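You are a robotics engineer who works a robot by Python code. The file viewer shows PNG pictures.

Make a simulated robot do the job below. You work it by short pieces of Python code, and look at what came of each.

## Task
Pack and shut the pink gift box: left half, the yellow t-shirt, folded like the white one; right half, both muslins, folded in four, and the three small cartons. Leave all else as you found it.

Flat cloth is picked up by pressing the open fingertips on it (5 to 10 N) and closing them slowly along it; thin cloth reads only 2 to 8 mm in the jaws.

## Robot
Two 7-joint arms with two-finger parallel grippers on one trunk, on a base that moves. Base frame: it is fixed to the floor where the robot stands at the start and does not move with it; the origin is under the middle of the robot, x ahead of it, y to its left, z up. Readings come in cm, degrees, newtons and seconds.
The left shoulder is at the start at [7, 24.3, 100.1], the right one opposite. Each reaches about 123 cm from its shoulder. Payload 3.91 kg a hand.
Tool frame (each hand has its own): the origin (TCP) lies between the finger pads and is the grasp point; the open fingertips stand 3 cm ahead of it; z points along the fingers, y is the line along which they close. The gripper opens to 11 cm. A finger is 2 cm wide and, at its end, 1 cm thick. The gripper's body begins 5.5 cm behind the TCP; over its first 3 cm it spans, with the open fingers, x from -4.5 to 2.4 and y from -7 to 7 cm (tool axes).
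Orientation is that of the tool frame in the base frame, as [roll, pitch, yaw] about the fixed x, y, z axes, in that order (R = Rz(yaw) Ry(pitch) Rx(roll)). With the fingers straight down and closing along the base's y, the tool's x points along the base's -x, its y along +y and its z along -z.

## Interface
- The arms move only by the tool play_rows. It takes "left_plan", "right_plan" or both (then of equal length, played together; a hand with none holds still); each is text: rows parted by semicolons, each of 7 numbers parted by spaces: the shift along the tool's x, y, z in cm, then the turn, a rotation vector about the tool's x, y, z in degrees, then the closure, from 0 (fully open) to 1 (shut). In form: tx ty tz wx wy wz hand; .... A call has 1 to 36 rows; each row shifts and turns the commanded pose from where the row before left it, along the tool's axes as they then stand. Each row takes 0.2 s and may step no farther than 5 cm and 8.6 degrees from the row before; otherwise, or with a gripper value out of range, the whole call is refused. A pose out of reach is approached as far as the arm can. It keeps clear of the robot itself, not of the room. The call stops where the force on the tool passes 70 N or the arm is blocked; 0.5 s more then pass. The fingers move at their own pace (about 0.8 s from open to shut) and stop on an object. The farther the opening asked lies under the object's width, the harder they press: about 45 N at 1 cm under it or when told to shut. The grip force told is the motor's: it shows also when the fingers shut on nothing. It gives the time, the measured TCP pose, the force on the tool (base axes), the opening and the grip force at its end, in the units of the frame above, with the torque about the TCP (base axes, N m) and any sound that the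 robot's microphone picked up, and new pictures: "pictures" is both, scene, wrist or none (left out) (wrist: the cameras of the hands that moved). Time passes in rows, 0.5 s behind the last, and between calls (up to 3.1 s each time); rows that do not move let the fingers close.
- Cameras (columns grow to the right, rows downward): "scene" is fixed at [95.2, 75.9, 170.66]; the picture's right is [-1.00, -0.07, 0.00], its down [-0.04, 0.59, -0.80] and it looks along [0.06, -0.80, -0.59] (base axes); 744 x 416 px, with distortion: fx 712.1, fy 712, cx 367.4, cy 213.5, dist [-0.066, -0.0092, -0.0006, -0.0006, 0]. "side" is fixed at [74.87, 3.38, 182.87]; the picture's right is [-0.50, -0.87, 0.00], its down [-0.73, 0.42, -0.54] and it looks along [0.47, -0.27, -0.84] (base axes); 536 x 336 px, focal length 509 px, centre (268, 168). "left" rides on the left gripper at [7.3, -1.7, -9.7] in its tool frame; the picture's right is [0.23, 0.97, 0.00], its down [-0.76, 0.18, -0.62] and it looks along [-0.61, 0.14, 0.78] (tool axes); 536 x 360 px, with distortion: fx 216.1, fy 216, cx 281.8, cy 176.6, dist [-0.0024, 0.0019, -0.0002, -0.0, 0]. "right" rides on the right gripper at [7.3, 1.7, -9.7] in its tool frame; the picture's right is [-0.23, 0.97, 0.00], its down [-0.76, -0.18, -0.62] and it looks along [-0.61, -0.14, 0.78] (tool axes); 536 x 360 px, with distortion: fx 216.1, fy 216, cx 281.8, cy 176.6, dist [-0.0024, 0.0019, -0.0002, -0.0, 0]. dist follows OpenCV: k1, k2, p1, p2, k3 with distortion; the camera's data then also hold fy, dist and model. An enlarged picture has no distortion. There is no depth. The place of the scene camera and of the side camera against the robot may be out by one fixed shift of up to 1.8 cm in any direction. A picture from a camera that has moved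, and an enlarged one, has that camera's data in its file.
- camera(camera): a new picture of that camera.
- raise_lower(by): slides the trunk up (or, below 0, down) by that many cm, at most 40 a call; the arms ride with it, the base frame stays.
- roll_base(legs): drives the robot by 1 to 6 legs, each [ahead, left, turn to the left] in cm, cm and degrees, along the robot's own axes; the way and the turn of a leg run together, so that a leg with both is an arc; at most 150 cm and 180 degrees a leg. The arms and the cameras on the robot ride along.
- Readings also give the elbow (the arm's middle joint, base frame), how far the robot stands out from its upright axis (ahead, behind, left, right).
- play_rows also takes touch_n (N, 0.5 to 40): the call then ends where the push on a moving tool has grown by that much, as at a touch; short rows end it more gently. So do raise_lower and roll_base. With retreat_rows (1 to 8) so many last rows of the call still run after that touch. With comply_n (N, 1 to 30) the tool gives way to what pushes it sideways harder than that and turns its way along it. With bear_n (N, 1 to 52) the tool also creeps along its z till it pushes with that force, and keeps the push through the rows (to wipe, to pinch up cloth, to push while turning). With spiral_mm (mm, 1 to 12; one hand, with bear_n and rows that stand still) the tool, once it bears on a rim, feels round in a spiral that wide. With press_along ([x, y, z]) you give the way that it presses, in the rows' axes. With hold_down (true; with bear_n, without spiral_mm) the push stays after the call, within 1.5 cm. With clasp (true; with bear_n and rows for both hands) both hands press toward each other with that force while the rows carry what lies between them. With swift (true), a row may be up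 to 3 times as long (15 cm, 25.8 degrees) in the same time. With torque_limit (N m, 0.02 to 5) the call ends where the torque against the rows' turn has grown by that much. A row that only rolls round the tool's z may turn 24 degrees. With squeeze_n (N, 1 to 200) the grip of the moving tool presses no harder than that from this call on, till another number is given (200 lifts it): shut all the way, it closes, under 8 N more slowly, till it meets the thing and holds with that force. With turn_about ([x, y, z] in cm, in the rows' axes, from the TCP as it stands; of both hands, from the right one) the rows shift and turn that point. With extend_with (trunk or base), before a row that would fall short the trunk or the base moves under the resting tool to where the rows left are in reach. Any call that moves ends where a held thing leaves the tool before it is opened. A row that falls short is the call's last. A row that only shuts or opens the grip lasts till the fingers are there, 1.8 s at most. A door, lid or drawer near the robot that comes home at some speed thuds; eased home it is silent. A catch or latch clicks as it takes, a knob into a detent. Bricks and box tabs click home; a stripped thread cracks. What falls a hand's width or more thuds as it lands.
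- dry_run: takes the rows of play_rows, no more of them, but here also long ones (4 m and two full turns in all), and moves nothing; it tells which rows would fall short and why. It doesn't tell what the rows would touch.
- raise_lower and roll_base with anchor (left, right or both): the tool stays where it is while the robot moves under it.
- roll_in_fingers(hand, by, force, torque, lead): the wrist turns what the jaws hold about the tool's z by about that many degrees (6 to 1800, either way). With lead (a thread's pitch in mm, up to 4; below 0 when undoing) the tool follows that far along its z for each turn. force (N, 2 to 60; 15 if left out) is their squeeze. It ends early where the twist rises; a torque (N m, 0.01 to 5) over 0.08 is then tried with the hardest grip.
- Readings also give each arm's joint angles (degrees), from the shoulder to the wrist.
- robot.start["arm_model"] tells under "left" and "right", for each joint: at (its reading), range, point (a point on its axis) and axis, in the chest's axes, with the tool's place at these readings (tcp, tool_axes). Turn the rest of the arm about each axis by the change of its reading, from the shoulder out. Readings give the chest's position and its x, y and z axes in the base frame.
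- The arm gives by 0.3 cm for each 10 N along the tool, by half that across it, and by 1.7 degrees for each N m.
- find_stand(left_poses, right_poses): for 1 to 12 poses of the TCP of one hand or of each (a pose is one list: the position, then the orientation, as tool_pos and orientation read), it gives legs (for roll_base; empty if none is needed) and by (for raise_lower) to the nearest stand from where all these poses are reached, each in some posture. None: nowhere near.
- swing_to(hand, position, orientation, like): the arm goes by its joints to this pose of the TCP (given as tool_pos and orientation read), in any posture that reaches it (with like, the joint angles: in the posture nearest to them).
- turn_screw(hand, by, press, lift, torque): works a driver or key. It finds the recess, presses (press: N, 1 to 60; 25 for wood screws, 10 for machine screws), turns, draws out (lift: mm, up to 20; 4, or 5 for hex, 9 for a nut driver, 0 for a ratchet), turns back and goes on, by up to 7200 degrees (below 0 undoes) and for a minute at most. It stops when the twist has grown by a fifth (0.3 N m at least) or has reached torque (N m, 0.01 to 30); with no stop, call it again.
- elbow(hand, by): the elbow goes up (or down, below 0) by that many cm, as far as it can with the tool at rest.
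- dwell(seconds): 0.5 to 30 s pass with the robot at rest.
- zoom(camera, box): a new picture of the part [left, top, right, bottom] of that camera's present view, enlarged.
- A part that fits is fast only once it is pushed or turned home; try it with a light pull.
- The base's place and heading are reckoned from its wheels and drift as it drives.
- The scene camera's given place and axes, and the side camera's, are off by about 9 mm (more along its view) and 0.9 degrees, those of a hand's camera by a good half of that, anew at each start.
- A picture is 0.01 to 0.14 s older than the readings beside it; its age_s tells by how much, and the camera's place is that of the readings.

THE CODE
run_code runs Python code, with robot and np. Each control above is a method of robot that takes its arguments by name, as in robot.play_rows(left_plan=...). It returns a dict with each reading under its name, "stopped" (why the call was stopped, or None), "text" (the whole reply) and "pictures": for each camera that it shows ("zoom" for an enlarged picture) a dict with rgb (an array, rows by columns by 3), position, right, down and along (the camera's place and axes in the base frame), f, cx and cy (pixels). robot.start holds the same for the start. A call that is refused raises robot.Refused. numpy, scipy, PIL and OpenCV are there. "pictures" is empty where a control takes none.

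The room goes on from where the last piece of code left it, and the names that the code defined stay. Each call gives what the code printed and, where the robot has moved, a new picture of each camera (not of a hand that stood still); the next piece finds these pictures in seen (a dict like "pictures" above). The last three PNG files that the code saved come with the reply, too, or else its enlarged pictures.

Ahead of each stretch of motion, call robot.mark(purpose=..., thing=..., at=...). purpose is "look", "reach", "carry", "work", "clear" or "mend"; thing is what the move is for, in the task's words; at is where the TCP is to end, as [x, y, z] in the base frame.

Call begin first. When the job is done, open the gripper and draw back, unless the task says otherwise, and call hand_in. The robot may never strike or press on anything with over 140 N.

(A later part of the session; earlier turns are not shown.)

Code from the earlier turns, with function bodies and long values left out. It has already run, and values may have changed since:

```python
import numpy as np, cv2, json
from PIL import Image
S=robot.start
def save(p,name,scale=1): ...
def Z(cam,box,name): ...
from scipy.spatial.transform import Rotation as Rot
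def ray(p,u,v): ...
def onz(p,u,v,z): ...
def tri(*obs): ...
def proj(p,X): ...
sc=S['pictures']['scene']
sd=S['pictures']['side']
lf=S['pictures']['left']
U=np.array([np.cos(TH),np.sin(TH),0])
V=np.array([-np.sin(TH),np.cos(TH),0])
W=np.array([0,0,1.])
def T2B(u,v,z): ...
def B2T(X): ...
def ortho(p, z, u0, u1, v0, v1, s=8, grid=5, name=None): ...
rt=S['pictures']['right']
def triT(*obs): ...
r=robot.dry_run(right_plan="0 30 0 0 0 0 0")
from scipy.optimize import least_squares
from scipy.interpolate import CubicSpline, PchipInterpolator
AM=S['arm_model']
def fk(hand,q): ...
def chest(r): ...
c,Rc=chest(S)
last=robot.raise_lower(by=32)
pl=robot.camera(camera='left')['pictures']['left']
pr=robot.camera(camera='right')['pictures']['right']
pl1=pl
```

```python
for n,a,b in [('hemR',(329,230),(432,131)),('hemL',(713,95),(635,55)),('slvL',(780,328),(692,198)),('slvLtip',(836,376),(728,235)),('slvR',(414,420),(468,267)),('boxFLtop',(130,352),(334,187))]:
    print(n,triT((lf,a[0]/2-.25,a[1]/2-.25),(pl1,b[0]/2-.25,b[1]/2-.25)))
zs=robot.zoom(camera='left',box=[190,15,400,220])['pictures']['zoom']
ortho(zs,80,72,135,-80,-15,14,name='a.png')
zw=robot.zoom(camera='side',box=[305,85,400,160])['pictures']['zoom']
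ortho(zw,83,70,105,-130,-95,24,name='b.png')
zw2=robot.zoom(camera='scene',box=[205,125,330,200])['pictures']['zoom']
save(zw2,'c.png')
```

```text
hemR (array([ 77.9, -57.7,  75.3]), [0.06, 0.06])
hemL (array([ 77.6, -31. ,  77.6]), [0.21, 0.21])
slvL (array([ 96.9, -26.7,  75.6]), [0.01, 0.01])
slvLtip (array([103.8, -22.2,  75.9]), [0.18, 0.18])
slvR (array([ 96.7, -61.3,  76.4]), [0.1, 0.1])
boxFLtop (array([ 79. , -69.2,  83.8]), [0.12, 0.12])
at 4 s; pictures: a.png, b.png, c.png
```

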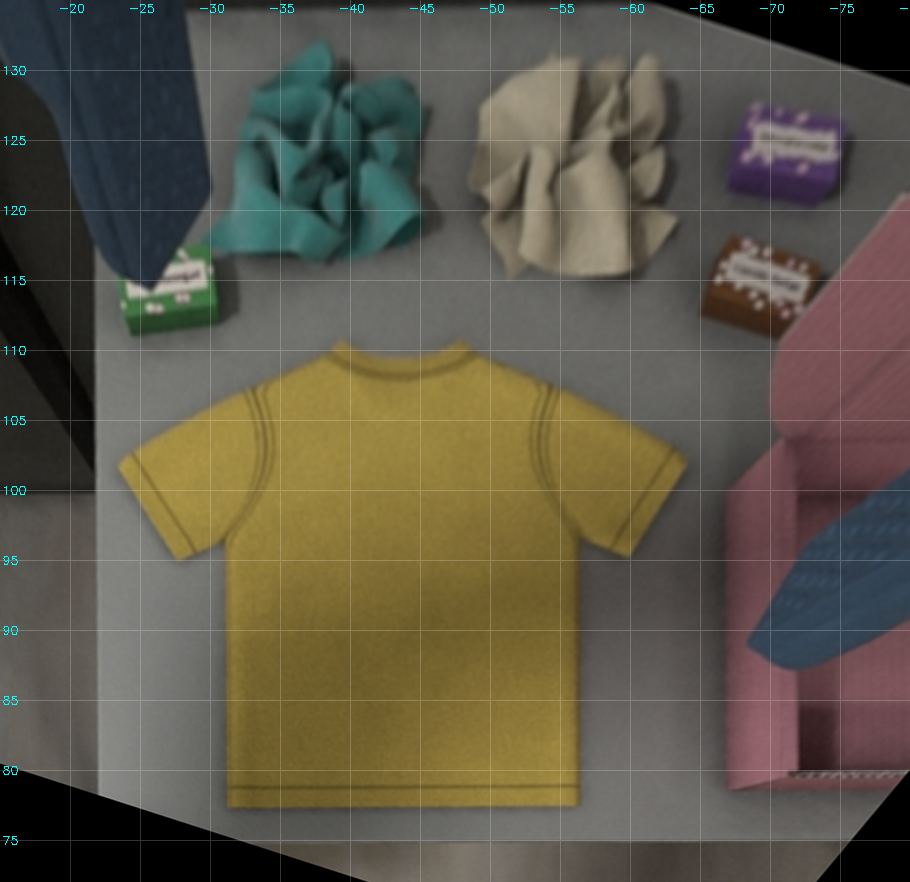

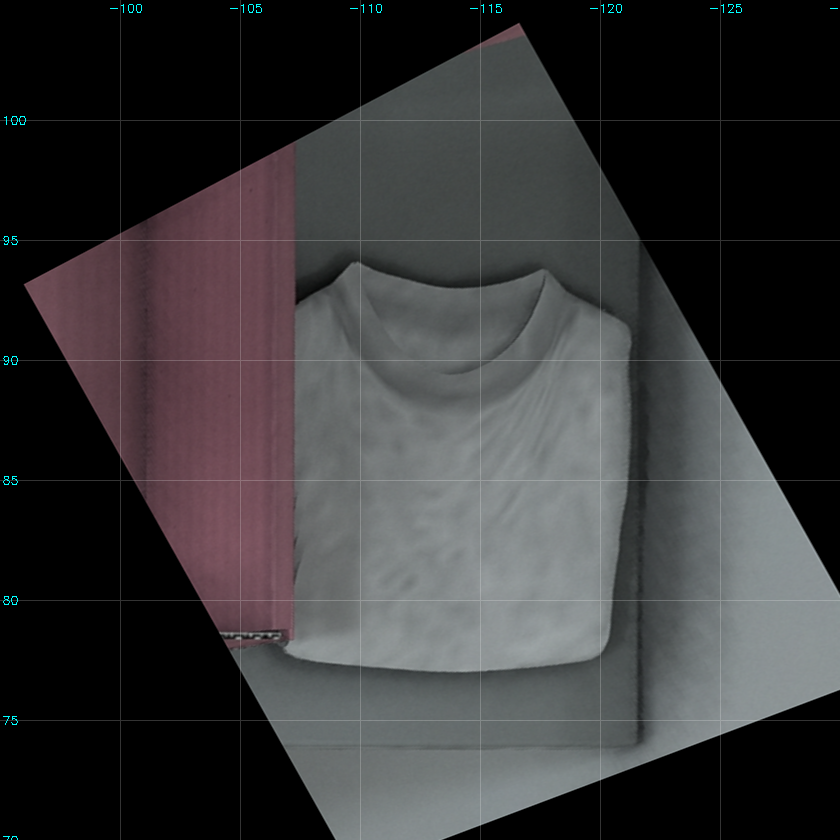

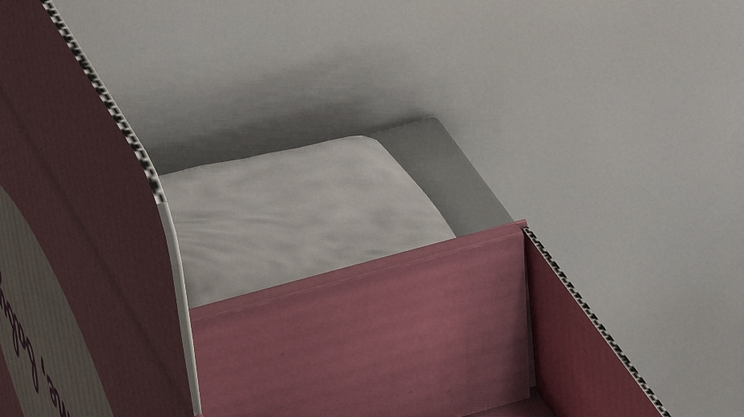

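```python
def tool(r,h): return np.array(r[h+'_tool_pos'],float),Rot.from_euler('xyz',r[h+'_orientation'],degrees=True).as_matrix()
def tipsdraw(p,r,h,scale=1):
    P,R=tool(r,h);w=r[h+'_width']/2
    im=np.array(Image.fromarray(p['rgb']).resize((int(p['rgb'].shape[1]*scale),int(p['rgb'].shape[0]*scale)),Image.LANCZOS))
    for s in(1,-1):
        q=np.array([[1,s*w,3],[1,s*(w+1),3],[-1,s*(w+1),3],[-1,s*w,3]])
        px=(proj(p,P+q@R.T)+.5)*scale
        cv2.polylines(im,[px.round().astype(np.int32)],True,(255,0,0),1)
    return im
a=robot.zoom(camera='left',box=[140,100,230,160])['pictures']['zoom'];b=robot.zoom(camera='left',box=[320,135,410,195])['pictures']['zoom']
Image.fromarray(np.hstack([tipsdraw(a,last,'left'),tipsdraw(b,last,'left')])).save('a.png')
a2=robot.zoom(camera='right',box=[150,125,240,185])['pictures']['zoom'];b2=robot.zoom(camera='right',box=[350,90,440,150])['pictures']['zoom']
Image.fromarray(np.hstack([tipsdraw(a2,last,'right'),tipsdraw(b2,last,'right')])).save('b.png')
c2=robot.zoom(camera='scene',box=[390,90,590,205])['pictures']['zoom']
Image.fromarray(tipsdraw(c2,last,'left',1.5)).save('c.png')
```

```text
at 4 s; pictures: a.png, b.png, c.png
```

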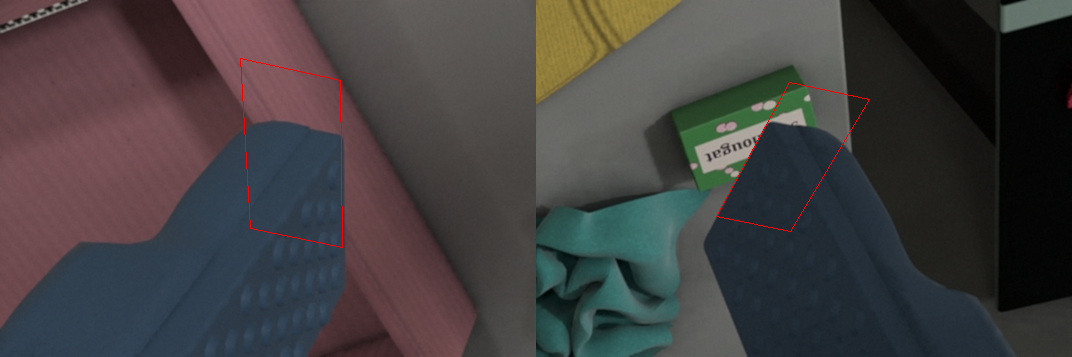

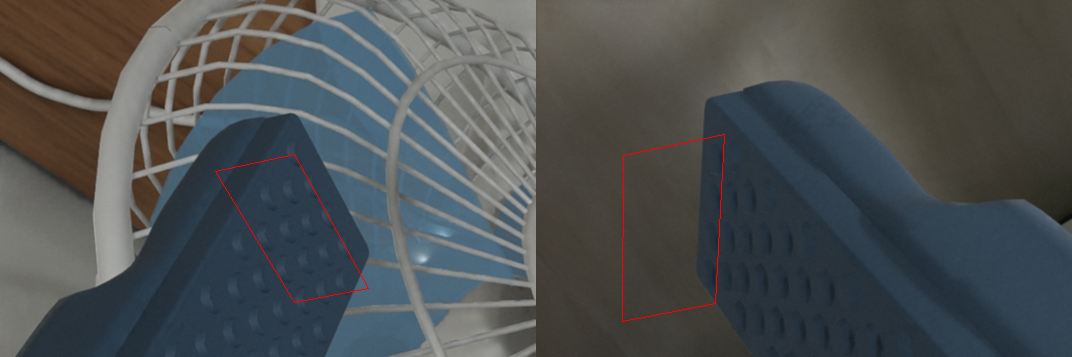

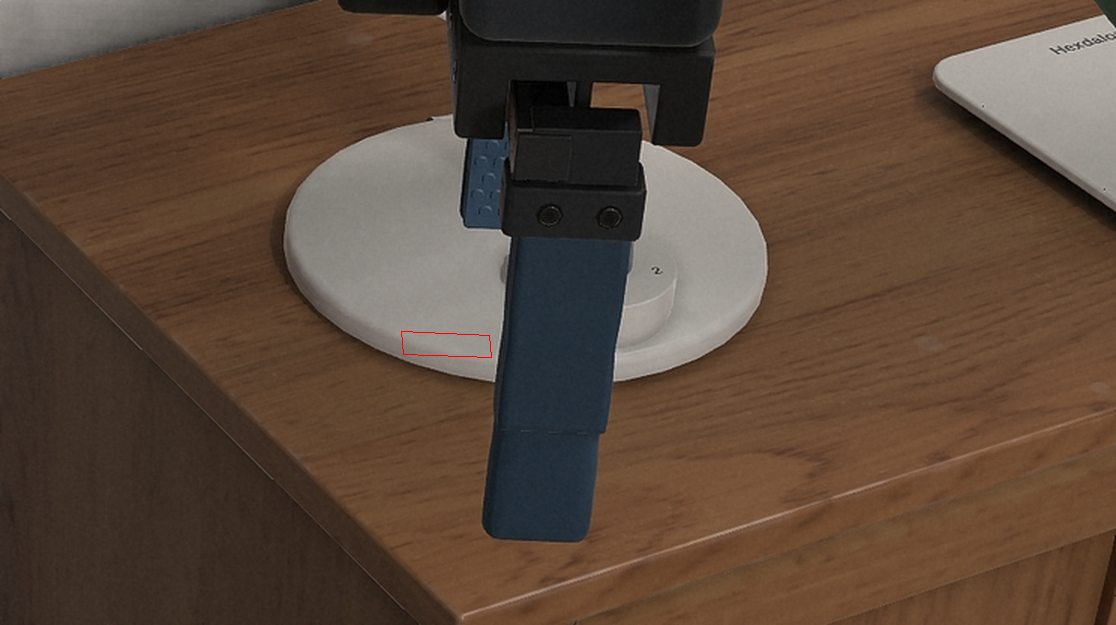

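```python
calib_tips={'left':[(a,(342,135),(1,-5.5,3)),(a,(345,280),(-1,-5.5,3)),(b,(234,122),(1,5.5,3)),(b,(169,245),(-1,5.5,3))],
 'right':[(a2,(296,113),(1,-5.5,3)),(a2,(369,253),(-1,-5.5,3)),(b2,(171,98),(1,5.5,3)),(b2,(161,272),(-1,5.5,3))]}
r_high=last
RT=np.stack([U,V,W],1)   # table -> base
def Rx(a):return Rot.from_euler('x',a,degrees=True).as_matrix()
def Ry(a):return Rot.from_euler('y',a,degrees=True).as_matrix()
def Rz(a):return Rot.from_euler('z',a,degrees=True).as_matrix()
DOWN=np.diag([-1.,1,-1])   # in table axes: fingers down, closing along v, camera toward robot
def ik(hand,cpos,cR,p,R,q0,elbow=None,w=0.02):
    lo,hi=np.array(AM[hand]['range']).T
    def f(q):
        P,RR,pts=fk(hand,q)
        e=[cpos+cR@P-p,Rot.from_matrix((cR@RR)@R.T).as_rotvec()*30]
        e.append((cpos+cR@pts[3]-elbow)*w if elbow is not None else (q-q0)*0.003)
        return np.concatenate(e)
    s=least_squares(f,np.clip(q0,lo+1,hi-1),bounds=(lo,hi))
    P,RR,pts=fk(hand,s.x)
    return s.x,np.linalg.norm(s.fun[:6]),(cR@pts.T).T+cpos
def segd(A,B,C):
    t=np.clip((C-A)@(B-A)/((B-A)@(B-A)),0,1);return np.linalg.norm(A+t*(B-A)-C)
def fanclear(pts):
    m=1e9
    for i,j in((1,3),(3,5)):
        for t in np.linspace(0,1,15):
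            X=pts[i]*(1-t)+pts[j]*t
            d1=np.hypot(max(np.hypot(X[0]-30,X[2]-110)-16.5,0),max(X[1]+92,0))
            d2=np.linalg.norm([max(X[0]-49,0),max(X[1]+79,0),max(X[2]-86,0)])
            m=min(m,d1,d2)
    return m-6.5
def test(stand,hd,z):
    cp=np.array([stand[0],stand[1],z]);cR=Rz(hd)
    for nm,h,p,R in [('Rdrag','right',(84,-55,79),DOWN),('RslvL','right',(95,-26,79),DOWN),('RslvR','right',(95,-62,79),DOWN),('Rbox','right',(89,-95,82),DOWN),('Rcarton','right',(126,-73,79),DOWN),('Rwing','right',(90,-108,95),DOWN),
      ('Lteal','left',(126,-38,81),DOWN),('Lbox','left',(89,-95,85),DOWN),('Lhem','left',(70,-32,76),Ry(-90)@Rz(90)@DOWN),('Lhem2','left',(70,-56,76),Ry(-90)@Rz(90)@DOWN)]:
        q,e,pts=ik(h,cp,cR,np.array(p,float),R,np.array(S[h+'_joint angles']))
        print(nm,q.round(),round(e,2),'elbow',pts[3].round(),'clear',round(fanclear(pts),1))
test((26,-28),0,132)
```

```text
Rdrag [  80.   53. -120.  115.   67.  -59.   70.] 0.0 elbow [ 66. -93. 125.] clear 11.9
RslvL [  78.   22. -113.   94.   76.  -64.   78.] 0.0 elbow [ 82. -69. 121.] clear 28.6
RslvR [  84.   52. -121.  100.   78.  -56.   53.] 0.0 elbow [ 68. -92. 127.] clear 13.4
Rbox [  93.   74. -130.   92.   90.  -53.   17.] 0.0 elbow [  50. -103.  131.] clear 3.6
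Rcarton [  74.   26. -109.   31.  106.  -65.    4.] 0.01 elbow [ 80. -73. 118.] clear 26.1
Rwing [ 105.   81. -129.   83.   96.  -67.    1.] 0.0 elbow [  44. -105.  133.] clear 2.6
Lteal [ 71. -15. -95.   8.  88. -72.  25.] 0.69 elbow [ 81. -21. 115.] clear 65.7
Lbox [ 62. -23. -90.  58.  62. -71.  82.] 15.84 elbow [ 75. -28. 110.] clear 34.2
Lhem [-20.  11. -46. 113. -90. -46. 172.] 2.51 elbow [17.  4. 81.] clear 40.4
Lhem2 [ -4.  -3. -66.  92. -90. -66. 172.] 2.2 elbow [ 31. -10.  78.] clear 16.8
at 4 s; pictures: none, as the robot has not moved
```

```python
H0=Ry(-90)@DOWN   # fingers along +u, camera underneath
print(H0.round())
def chestpose(stand,hd,z): return np.array([stand[0],stand[1],z])+Rz(hd)@np.array([1.2,0,0]),Rz(hd)
cp,cR=chestpose((28,-25),-20,132)
for el in [(30,5,85),(45,15,100),(60,15,110)]:
  print('elbow aim',el)
  for seed in ([20,20,-60,110,90,-60,0],[20,20,-60,110,-90,60,0]):
    q=np.array(seed,float)
    for v,ro in [(-32,-90),(-37,0),(-42,90),(-56,90),(-51,0),(-46,-90)]:
        q,e,pts=ik('left',cp,cR,np.array([70,v,77.]),Rx(ro)@H0,q,np.array(el,float))
        print('  ',v,ro,q.round(),round(e,2),pts[3].round())
```

```text
[[-0.  0.  1.]
 [ 0.  1.  0.]
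 [-1.  0. -0.]]
elbow aim (30, 5, 85)
   -32 -90 [-27.  12. -38. 115.  81.  59.   3.] 0.0 [26. 11. 83.]
   -37 0 [-23.   9. -42. 112.  81.  62. -89.] 0.0 [28.  7. 81.]
   -42 90 [ -32.  -10.  -29.  108.   61.   44. -172.] 0.03 [16. -7. 85.]
   -56 90 [ -25.  -21.  -32.   95.   55.   48. -172.] 0.03 [ 19. -18.  85.]
   -51 0 [-14.  -1. -49. 100.  80.  68. -92.] 0.0 [33. -4. 79.]
   -46 -90 [-17.   3. -47. 105.  81.  66.  -2.] 0.0 [31. -0. 79.]
   -32 -90 [  75.    6. -147.  118. -164.  115.   70.] 14.3 [ 93. -19. 116.]
   -37 0 [  77.   -1. -147.  115. -158.  115.  -18.] 13.05 [ 91. -25. 117.]
   -42 90 [  80.  -11. -147.  111. -145.  115. -103.] 11.44 [ 88. -33. 120.]
   -56 90 [  80.  -23. -147.   98. -140.  115. -107.] 6.84 [ 80. -42. 121.]
   -51 0 [  80.  -19. -147.  103. -140.  115.  -14.] 8.42 [ 83. -40. 121.]
   -46 -90 [  81.  -15. -147.  108. -142.  115.   77.] 10.08 [ 85. -37. 121.]
elbow aim (45, 15, 100)
   -32 -90 [ -8.  27. -62. 115.  96.  85.   2.] 0.0 [47. 18. 83.]
   -37 0 [ -5.  22. -64. 112.  96.  86. -90.] 0.0 [47. 13. 81.]
   -42 90 [ -32.  -10.  -29.  108.   61.   44. -172.] 0.05 [16. -7. 85.]
   -56 90 [ -25.  -20.  -32.   95.   55.   48. -172.] 0.04 [ 19. -18.  85.]
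   -51 0 [  1.   9. -66. 100.  95.  87. -93.] 0.01 [48. -1. 78.]
   -46 -90 [ -1.  14. -66. 105.  95.  87.  -2.] 0.01 [48.  4. 79.]
   -32 -90 [  75.    6. -147.  118. -164.  115.   70.] 14.3 [ 93. -19. 116.]
   -37 0 [  77.   -1. -147.  115. -158.  115.  -18.] 13.05 [ 91. -25. 117.]
   -42 90 [  80.  -11. -147.  111. -145.  115. -103.] 11.44 [ 88. -33. 120.]
   -56 90 [  80.  -23. -147.   98. -140.  115. -107.] 6.84 [ 80. -42. 121.]
   -51 0 [  81.  -19. -147.  103. -140.  115.  -14.] 8.42 [ 83. -40. 121.]
   -46 -90 [  81.  -15. -147.  108. -142.  115.   77.] 10.08 [ 85. -37. 121.]
elbow aim (60, 15, 110)
   -32 -90 [ 20.  32. -95. 115. 112. 111.   9.] 0.0 [68. 14. 87.]
   -37 0 [ 21.  27. -93. 112. 112. 111. -84.] 0.01 [67. 10. 86.]
   -42 90 [  27.   22.  -98.  108.  118.  115. -172.] 0.39 [71.  3. 86.]
   -56 90 [  31.    8.  -98.   95.  124.  115. -172.] 0.49 [ 71. -11.  86.]
   -51 0 [ 22.  13. -90. 100. 114. 109. -87.] 0.01 [66. -3. 83.]
   -46 -90 [ 21.  18. -91. 105. 113. 109.   3.] 0.01 [66.  1. 83.]
   -32 -90 [  75.    6. -147.  118. -164.  115.   70.] 14.3 [ 93. -19. 116.]
   -37 0 [  77.   -1. -147.  115. -158.  115.  -18.] 13.05 [ 91. -25. 117.]
   -42 90 [  80.  -11. -147.  111. -145.  115. -103.] 11.44 [ 88. -33. 120.]
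   -56 90 [  80.  -23. -147.   98. -140.  115. -107.] 6.84 [ 80. -42. 121.]
   -51 0 [  81.  -19. -147.  103. -140.  115.  -14.] 8.42 [ 83. -40. 121.]
   -46 -90 [  81.  -15. -147.  108. -142.  115.   77.] 10.08 [ 85. -37. 121.]
at 4 s; pictures: none, as the robot has not moved
```

```python
from scipy.spatial.transform import Slerp
grip={'left':0.0,'right':0.0}
def cur(h,r=None):
    P,R=tool(r or last,h); return RT.T@P,RT.T@R
def cl(w): return float(np.clip(1-w/11.0,0,1))
def rows_from(h,poses):
    p,R=cur(h);out=[]
    for P,Q,c in poses:
        t=R.T@(P-p);w=np.degrees(Rot.from_matrix(R.T@Q).as_rotvec())
        out.append(list(t)+list(w)+[c]);p,R=P,Q
    return np.array(out)
def txt(rows): return '; '.join(' '.join('%.4f'%x for x in r) for r in rows)
def dense(h,wps,m=40):
    p,R=cur(h);P=[p];Q=[R];C=[grip[h]]
    for w in wps:
        P.append(np.array(w[0],float) if w[0] is not None else P[-1]);Q.append(w[1] if len(w)>1 and w[1] is not None else Q[-1]);C.append(w[2] if len(w)>2 and w[2] is not None else C[-1])
    return np.array(P),Rot.from_matrix(np.array(Q)),np.array(C)
def plan(wp,v=3.6,wv=7.5,ease=True,nmin=2):
    D={h:dense(h,w) for h,w in wp.items()}
    K=len(next(iter(D.values()))[0]);assert all(len(d[0])==K for d in D.values())
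    seg=np.zeros(K-1)
    for P,Q,C in D.values():
        seg=np.maximum(seg,np.maximum(np.linalg.norm(np.diff(P,axis=0),axis=1)/v,np.degrees((Q[:-1].inv()*Q[1:]).magnitude())/wv))
    seg=np.maximum(seg,0.05);s=np.r_[0,np.cumsum(seg)]
    n=max(nmin,int(np.ceil(s[-1]+(2 if ease else 0))))
    while True:
        wgt=np.ones(n)
        if ease and n>=4: wgt[0]=wgt[-1]=.35;wgt[1]=wgt[-2]=.7
        ss=np.minimum(np.cumsum(wgt)/wgt.sum()*s[-1],s[-1]);out={};ok=True
        for h,(P,Q,C) in D.items():
            pp=PchipInterpolator(s,P,axis=0)(ss);qq=Slerp(s,Q)(ss).as_matrix()
            cc=C[np.clip(np.searchsorted(s,ss-1e-9),1,K-1)]
            out[h]=rows_from(h,zip(pp,qq,cc))
            if np.linalg.norm(out[h][:,:3],axis=1).max()>4.95 or np.linalg.norm(out[h][:,3:6],axis=1).max()>8.5: ok=False
        if ok: return out
        n+=1
def show(r=None):
    r=r or last
    for h in('left','right'):
        p,R=cur(h,r)
        print(h,'uvz',p.round(2),'z',R[:,2].round(2),'x',R[:,0].round(2),'F',(RT.T@np.array(r[h+'_ft_force'])).round(1),'w',r[h+'_width'],'gf',r[h+'_gripper_force'],'elb',B2T(r[h+'_elbow']).round(),'q',np.round(r[h+'_joint angles']))
    ex=[l for l in r['text'].split('\n') if not any(l.startswith(k) for k in('left_','right_','trunk travel','robot x','stands out','chest'))]
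    print(' | '.join(ex),'| stopped:',r['stopped'])
def play(rows,quiet=False,**kw):
    global last
    n=len(next(iter(rows.values())))
    for i in range(0,n,36):
        last=robot.play_rows(**{h+'_plan':txt(r[i:i+36]) for h,r in rows.items()},**kw)
        for h,r in rows.items(): grip[h]=float(r[min(i+35,n-1),6])
        if last['stopped']: break
    if not quiet: show()
    return last
def dry(rows):
    n=len(next(iter(rows.values())))
    t=robot.dry_run(**{h+'_plan':txt(r[:36]) for h,r in rows.items()})['text'];print(n,'rows:',t);return 'every row is in reach' in t
def go(L=None,R=None,v=3.6,wv=7.5,ease=True,check=True,nmin=2,**kw):
    wp={h:w for h,w in(('left',L),('right',R)) if w}
    rows=plan(wp,v,wv,ease,nmin)
    if check and not dry(rows): raise RuntimeError('not in reach')
    return play(rows,**kw)
def mark(purpose,thing,p): robot.mark(purpose=purpose,thing=thing,at=[round(float(x),1) for x in RT@np.array(p,float)])
def cam(c): return robot.camera(camera=c)['pictures'][c]
# poses in the robot's own axes that become the hem corners' hover poses after the drive
stand=np.array([28,-25,0.]);hd=-20
def pre(p,R):
    A=Rz(-31)@Rz(hd).T
    return A@(np.array(p,float)-stand),A@R
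pL,RL=pre((80,-31,122),Rz(90)@DOWN);pR,RR=pre((82,-55,127),DOWN)
print(pL,pR)
mark('reach','yellow t-shirt',pR)
go(L=[(pL,RL,1.0)],R=[(pR,RR,1.0)])
```

```text
[ 49.89975957 -15.81183086 122.        ] [ 47.28359804 -39.75250125 127.        ]
17 rows: left hand would fall short: row 17 (row 17: joint 3, 7 at its end (1 is at the shoulder); short by 0.8 cm and 3.0 degrees; another posture of the arm reaches the last pose; with extend_with the robot looks for a place from which the rows are in reach)
Traceback (most recent call last):
  File "code13", line 72, in <module>
    go(L=[(pL,RL,1.0)],R=[(pR,RR,1.0)])
    ~~^^^^^^^^^^^^^^^^^^^^^^^^^^^^^^^^^
  File "code13", line 60, in go
    if check and not dry(rows): raise RuntimeError('not in reach')
                                ^^^^^^^^^^^^^^^^^^^^^^^^^^^^^^^^^^
RuntimeError: not in reach
at 4 s; pictures: scene, side
```

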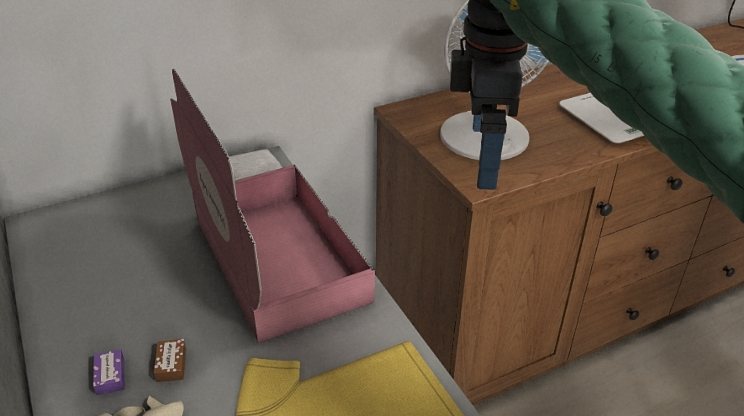

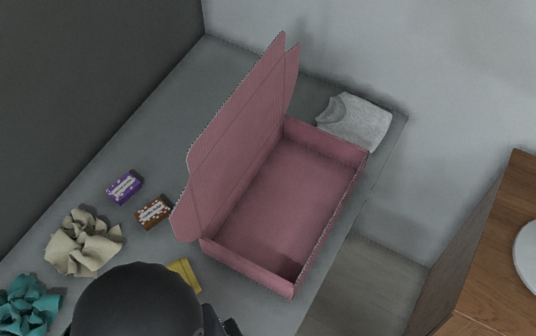

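```python
pL,RL=pre((80,-31,120),Rz(-90)@DOWN)
mark('reach','yellow t-shirt',pR)
go(L=[(pL,RL,1.0)],R=[(pR,RR,1.0)])
pr2=cam('right');pl2=cam('left');r2=last
ortho(pr2,76,20,140,-100,50,7,grid=10,name='a.png');ortho(pl2,76,20,140,-100,50,7,grid=10,name='b.png');
```

```text
15 rows: every row is in reach
left uvz [ 49.77 -15.63 120.24] z [ 0. -0. -1.] x [ 0.19  0.98 -0.  ] F [ 0.2 -0.3 -0.2] w 0.0 gf 33.5 elb [ 71.  29. 135.] q [ 94.  48. -83. 138.  98. -95.  20.]
right uvz [ 47.19 -39.57 127.24] z [-0.   -0.01 -1.  ] x [-0.98  0.19 -0.  ] F [ 0.   0.  -0.1] w 0.0 gf 31.4 elb [  9. -72. 154.] q [ 121.   41. -108.  123.  111.  -81.   57.]
t: 8.6 | left joints allow a turn about the tool's z of: [190.0, -150.0] | right joints allow a turn about the tool's z of: [140.0, -230.0] | stopped: None
at 9 s; pictures: scene, right, left, side, a.png, b.png
```

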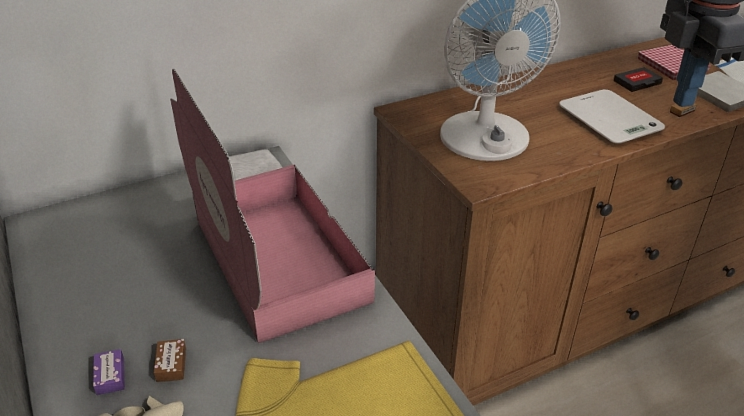

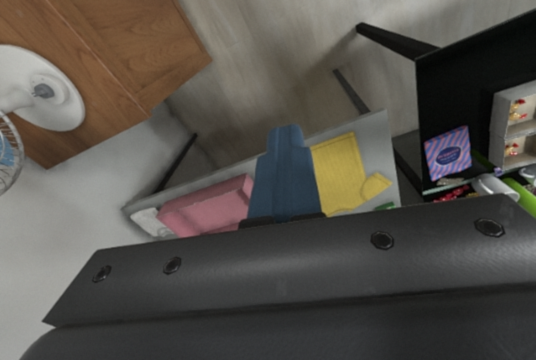

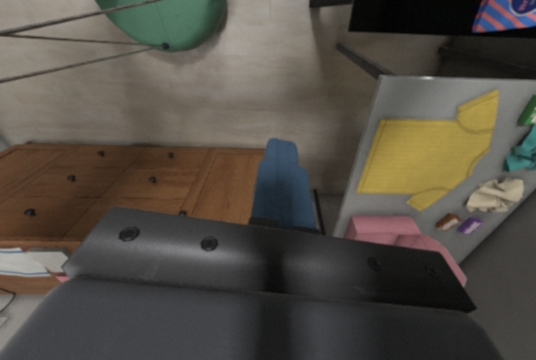

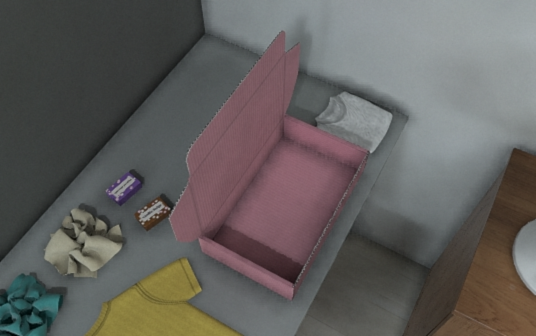

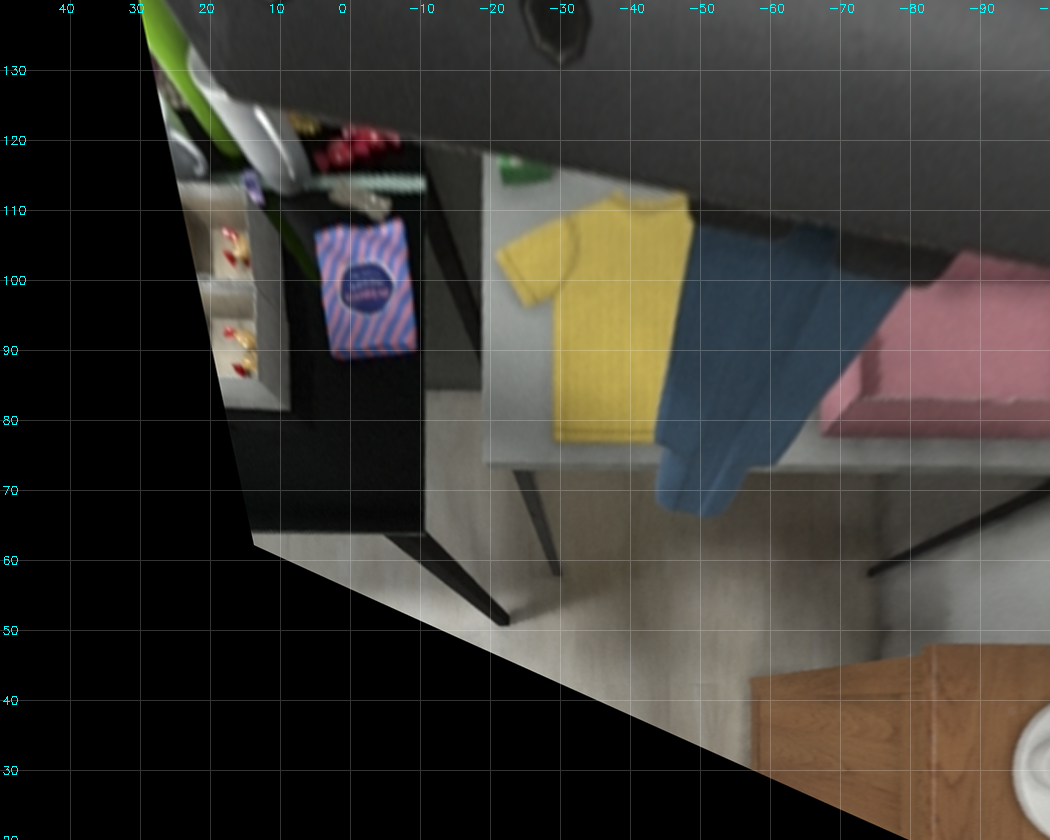

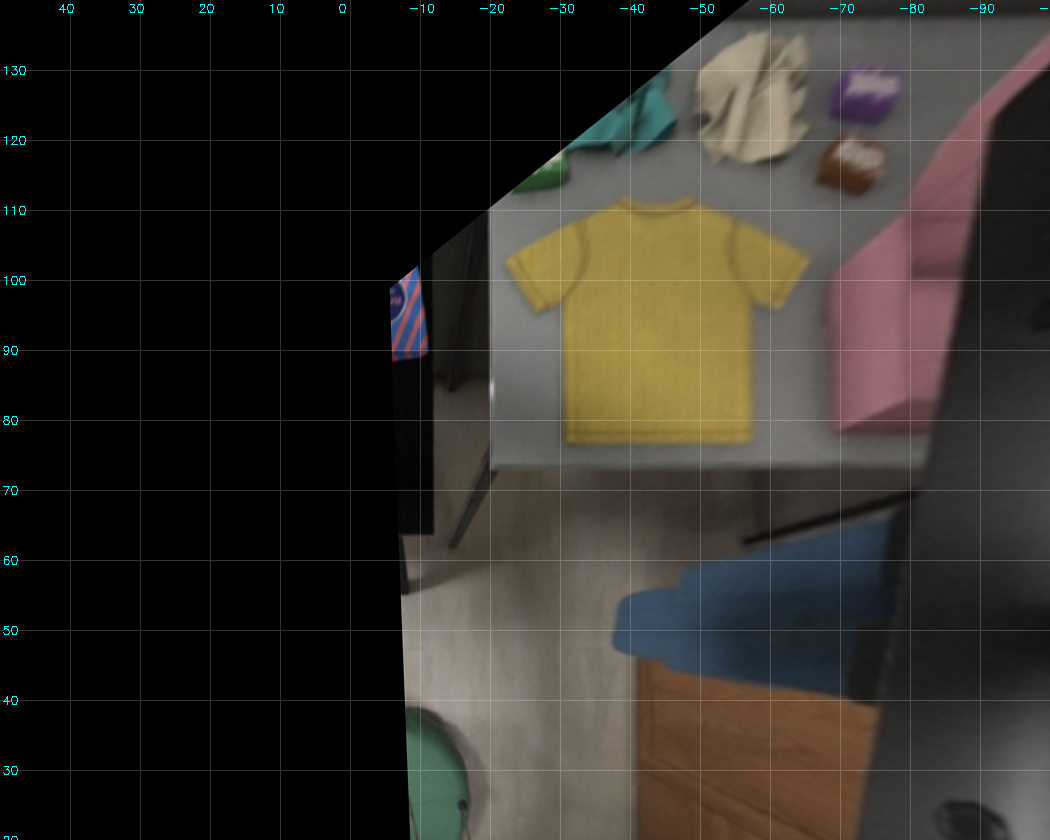

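```python
mark('reach','yellow t-shirt',(82,-55,127))
last=robot.roll_base(legs=[[36,-10,11]])
show();print(last['robot x, y, heading'],last['chest position'])
pr3=cam('right');pl3=cam('left');r3=last
ortho(pr3,76,60,145,-130,-5,9,name='a.png');ortho(pl3,76,60,145,-130,-5,9,name='b.png');
```

```text
left uvz [ 78.79 -30.12 120.15] z [ 0. -0. -1.] x [ 0.  1. -0.] F [ 0.2 -0.  -0.1] w 0.0 gf 34.0 elb [ 92.  18. 135.] q [ 94.  48. -83. 138.  98. -95.  20.]
right uvz [ 80.69 -54.09 127.21] z [-0. -0. -1.] x [-1.    0.01  0.  ] F [0.1 0.  0. ] w 0.0 gf 31.2 elb [ 49. -93. 154.] q [ 122.   41. -108.  123.  111.  -81.   57.]
t: 12.6 | stopped: None
[35.6, -6.69, 10.6] [36.72, -6.38, 132.07]
at 13 s; pictures: scene, right, left, side, a.png, b.png
```

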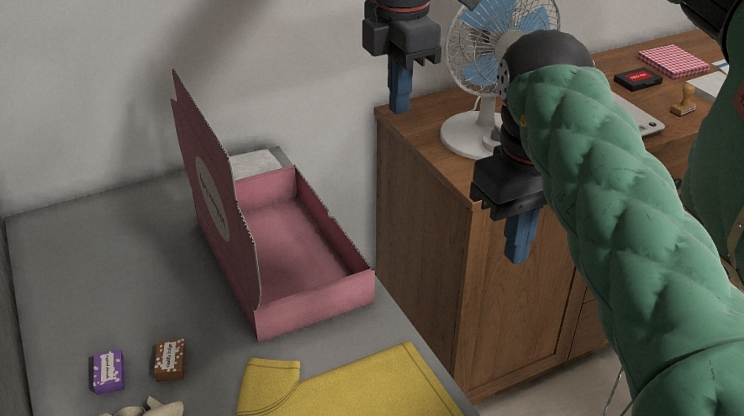

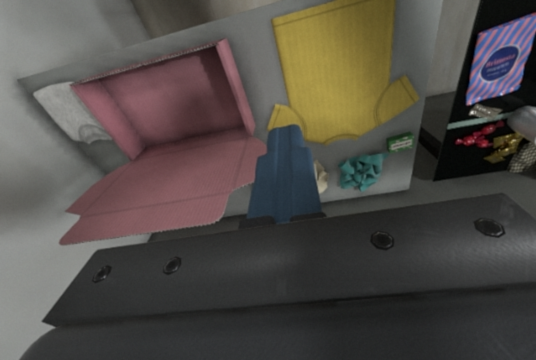

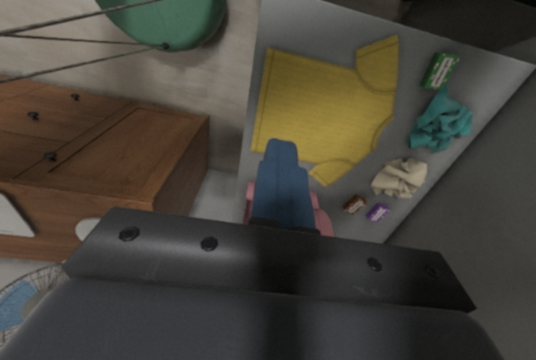

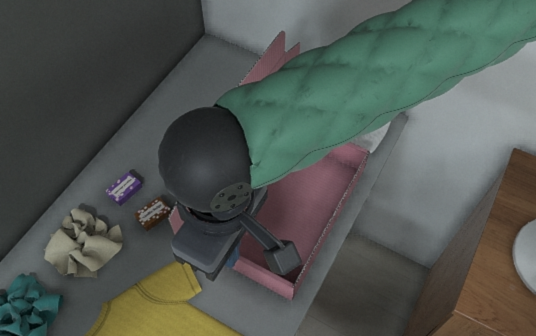

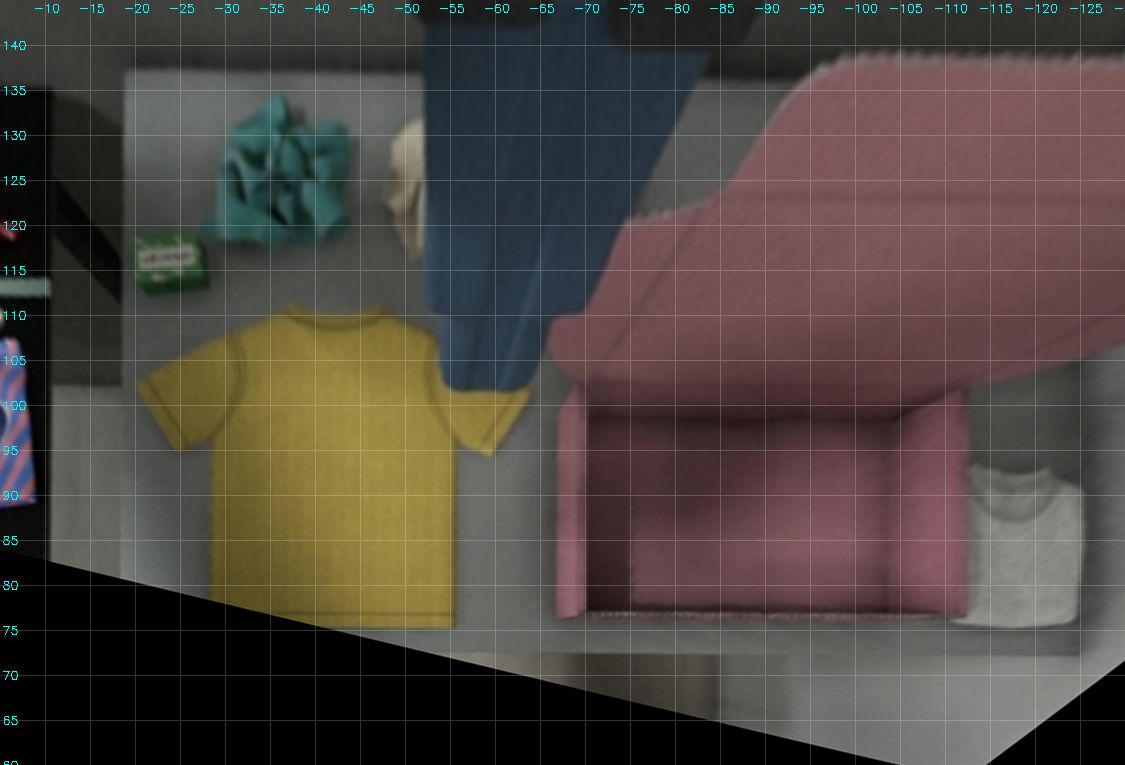

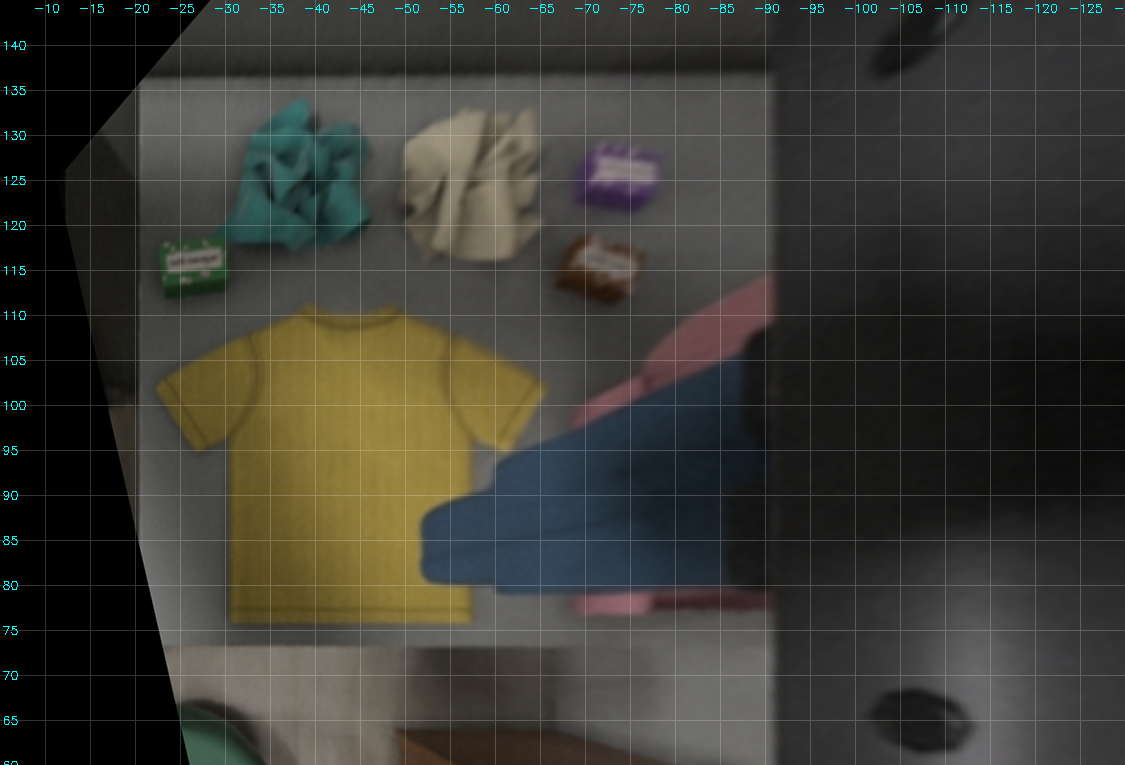

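```python
OFF={k:np.zeros(6) for k in('left','right','scene','side')}
def corr(p,name,off=None,odo=None):
    o=OFF[name] if off is None else off
    M=np.stack([p['right'],p['down'],p['along']],1)
    q=dict(p);pos=np.array(p['position'])+M@o[:3];M=M@Rot.from_rotvec(np.radians(o[3:])).as_matrix()
    if odo is not None: A=Rz(odo[2]);pos=A@pos+np.r_[odo[:2],0];M=A@M
    q.update(position=pos,right=M[:,0],down=M[:,1],along=M[:,2]);return q
OBS=[]
def addo(p,name,old,z,u1,v1,s,pts):
    for k,(x,y) in pts.items():
        px=proj(p,T2B(u1-(y+.5)/s,v1-(x+.5)/s,z))[0];OBS.append((p,name,old,k,px,p['f']))
addo(pr3,'right',0,76,145,-5,9,dict(hemR=(456,628),tipL=(137,384),lowL=(179,452),lowR=(491,456),colL=(292,303),colR=(379,306),tBL=(124,70),bFL=(557,618),tFR=(1080,656)))
addo(pl3,'left',0,76,145,-5,9,dict(hemL=(231,623),hemR=(471,623),tipL=(155,384),lowL=(199,452),tipR=(548,388),lowR=(508,454),colL=(309,304),colR=(396,304),tBL=(139,78)))
addo(pr2,'right',1,76,140,50,7,dict(hemL=(555,441),tipL=(496,255),lowL=(527,306),colL=(618,192),tFL=(484,462),bFL=(821,436)))
addo(pl2,'left',1,76,140,50,7,dict(hemL=(566,442),hemR=(752,442),tipL=(506,261),lowL=(539,312),tipR=(810,259),lowR=(780,308),colL=(624,197),colR=(691,196),tFL=(491,464),bFL=(831,433)))
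addo(zs,'left',1,80,135,-15,14,dict(hemL=(228,807),hemR=(580,805),tipL=(118,466),lowL=(178,560),tipR=(687,460),lowR=(628,556),colL=(342,341),colR=(463,342),tFL=(97,843),bFL=(728,791)))
addo(lf,'left',1,82,145,20,9,dict(hemL=(468,617),hemR=(660,617),tipL=(407,432),lowL=(442,484),lowR=(692,479)))
addo(sd,'side',0,82,145,20,9,dict(tipR=(753,388),lowR=(714,451),colR=(609,310),bFL=(779,602),tFR=(1281,637),tBR=(1284,90)))
addo(sc,'scene',0,82,145,20,9,dict(hemR=(680,617),tipR=(754,391),lowR=(717,451),bFL=(779,606)))
OBS.append((sc,'scene',0,'tFR',np.array([279.3,145.3]),712));OBS.append((sc,'scene',0,'tBR',np.array([4.3,218.3]),712))
KN=[]
for h in('left','right'):
    P,R=tool(r_high,h)
    for p,px,q in calib_tips[h]: KN.append((p,h,P+R@np.array(q),np.array(px,float),0.2))
for h,px in(('left',(518,260)),('right',(400,109))):
    P,R=tool(r3,h);KN.append((sc,'scene',P+3*R[:,2],np.array(px,float),0.25))
def bundle(zfix=None):
    global OFF,PT,ZT
    keys=sorted({o[3] for o in OBS});names=['left','right','scene','side']
    x0=[0]*24+[0,0,0,76.]
    for k in keys:
        o=[o for o in OBS if o[3]==k][0];x0+=list(onz(o[0],*o[4],77)[:2])
    def f(x):
        off={n:x[6*i:6*i+6] for i,n in enumerate(names)};odo=x[24:27];z=x[27];r=[]
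        for p,n,old,k,px,_ in OBS:
            i=28+2*keys.index(k);X=np.r_[x[i:i+2],z];q=corr(p,n,off[n],odo if old else None)
            d=np.linalg.norm(X-q['position']);r+=list((proj(q,X)[0]-px)/p['f']*d/(0.05+d*0.002))
        for p,n,X,px,sg in KN:
            q=corr(p,n,off[n]);d=np.linalg.norm(X-q['position']);r+=list((proj(q,X)[0]-px)/p['f']*d/(sg/3 if n in('left','right') else sg))
        for n in names:
            hs=n in('left','right');r+=list(off[n][:3]/(.4 if hs else 1.3))+list(off[n][3:]/(.4 if hs else .7))
        r+=list(odo/np.array([.7,.7,.5]))
        if zfix: r.append((z-zfix)/0.05)
        return np.array(r)
    s=least_squares(f,np.array(x0,float),loss='soft_l1');x=s.x
    OFF={n:x[6*i:6*i+6] for i,n in enumerate(names)};ZT=x[27]
    PT={k:B2T(np.r_[x[28+2*i:30+2*i],ZT]) for i,k in enumerate(keys)}
    print('rms',np.sqrt(np.mean(s.fun**2)).round(2),'z',ZT.round(2),'odo',x[24:27].round(2));print({k:v.round(2) for k,v in OFF.items()});print({k:v[:2].round(1).tolist() for k,v in PT.items()})
bundle()
```

```text
rms 0.78 z 75.91 odo [-1.15  0.25 -0.33]
{'left': array([-0.01, -0.33, -0.27,  0.35,  0.31,  0.36]), 'right': array([-0.34,  0.29,  0.98, -0.15, -0.12, -0.53]), 'scene': array([-0.35,  0.48,  0.77, -1.38,  0.01, -0.1 ]), 'side': array([ 1.21,  0.43,  0.57, -0.43, -0.06, -0.09])}
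{'bFL': [77.1, -67.9], 'colL': [111.5, -38.7], 'colR': [111.4, -48.1], 'hemL': [76.1, -29.9], 'hemR': [76.0, -56.6], 'lowL': [95.0, -26.2], 'lowR': [95.0, -60.6], 'tBL': [137.1, -19.8], 'tBR': [136.9, -126.3], 'tFL': [73.4, -19.7], 'tFR': [73.3, -126.2], 'tipL': [102.4, -21.5], 'tipR': [102.1, -65.0]}
at 13 s; pictures: none, as the robot has not moved
```

```python
def ccam(c): return corr(cam(c),c)
def czoom(c,box): return corr(robot.zoom(camera=c,box=box)['pictures']['zoom'],c)
LY=Rz(-90)@DOWN
mark('reach','yellow t-shirt',(82,-54.5,79.2))
go(L=[((82,-32,81.5),LY)],R=[((82,-54.5,81.5),DOWN)],v=4.4)
ortho(ccam('right'),76,65,125,-85,-15,12,name='a.png');ortho(ccam('left'),76,65,125,-85,-15,12,name='b.png');
```

```text
13 rows: every row is in reach
left uvz [ 81.99 -31.85  81.5 ] z [ 0.  0. -1.] x [0. 1. 0.] F [ 0.1  0.  -0.2] w 0.0 gf 33.4 elb [ 90.  16. 115.] q [  67.   44. -102.  122.   59.  -76.   14.]
right uvz [ 82.   -54.44  81.47] z [ 0. -0. -1.] x [-1. -0.  0.] F [0.5 0.1 0. ] w 0.0 gf 31.3 elb [ 60. -90. 129.] q [  89.   32. -126.  112.   73.  -57.   66.]
t: 15.6 | left joints allow a turn about the tool's z of: [200.0, -200.0] | right joints allow a turn about the tool's z of: [110.0, -240.0] | stopped: None
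at 16 s; pictures: scene, right, left, side, a.png, b.png
```

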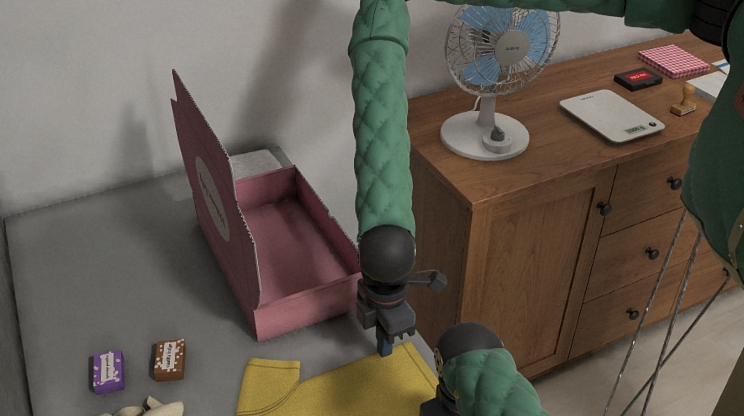

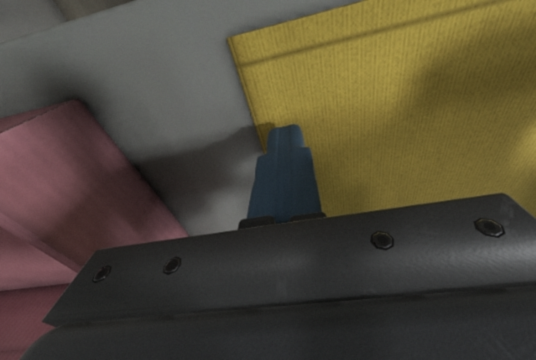

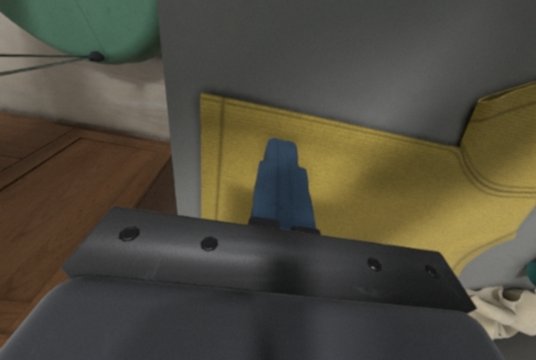

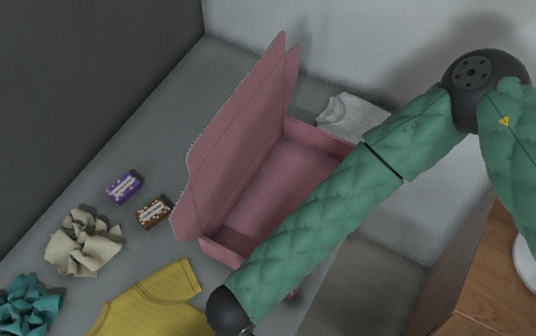

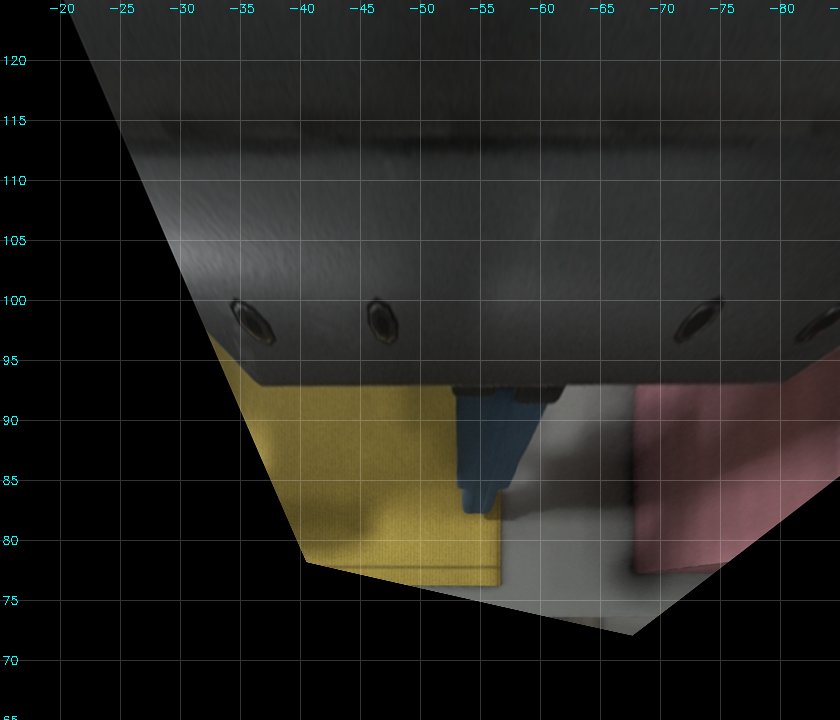

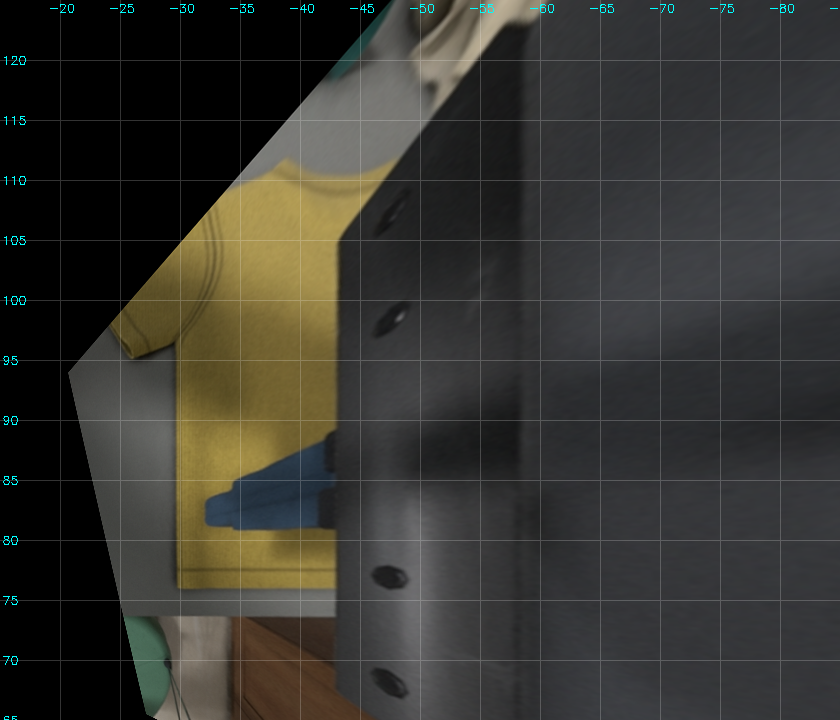

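```python
mark('work','yellow t-shirt',(82,-54.5,79.1))
go(L=[((82,-31.7,78.3),LY)],R=[((82,-54.7,78.3),DOWN)],v=0.3,ease=False,touch_n=3)
```

```text
11 rows: every row is in reach
left uvz [ 81.96 -31.88  79.32] z [-0.  0. -1.] x [-0.01  1.    0.  ] F [0.1 0.1 0.5] w 0.0 gf 33.8 elb [ 89.  15. 114.] q [  66.   43. -103.  120.   58.  -74.   14.]
right uvz [ 82.01 -54.64  79.32] z [ 0. -0. -1.] x [-1. -0. -0.] F [-0.4  0.5  1.9] w 0.0 gf 31.0 elb [ 60. -90. 126.] q [  85.   33. -124.  111.   71.  -58.   64.]
t: 18.0 | left joints allow a turn about the tool's z of: [200.0, -200.0] | right joints allow a turn about the tool's z of: [120.0, -240.0] | stopped in row 10 (right hand): the force on the tool changed by as much as was asked; the commanded pose now lies on the row's line, as far along as the tool got | stopped: stopped in row 10 (right hand): the force on the tool changed by as much as was asked; the commanded pose now lies on the row's line, as far along as the tool got
at 18 s; pictures: scene, right, left, side
```

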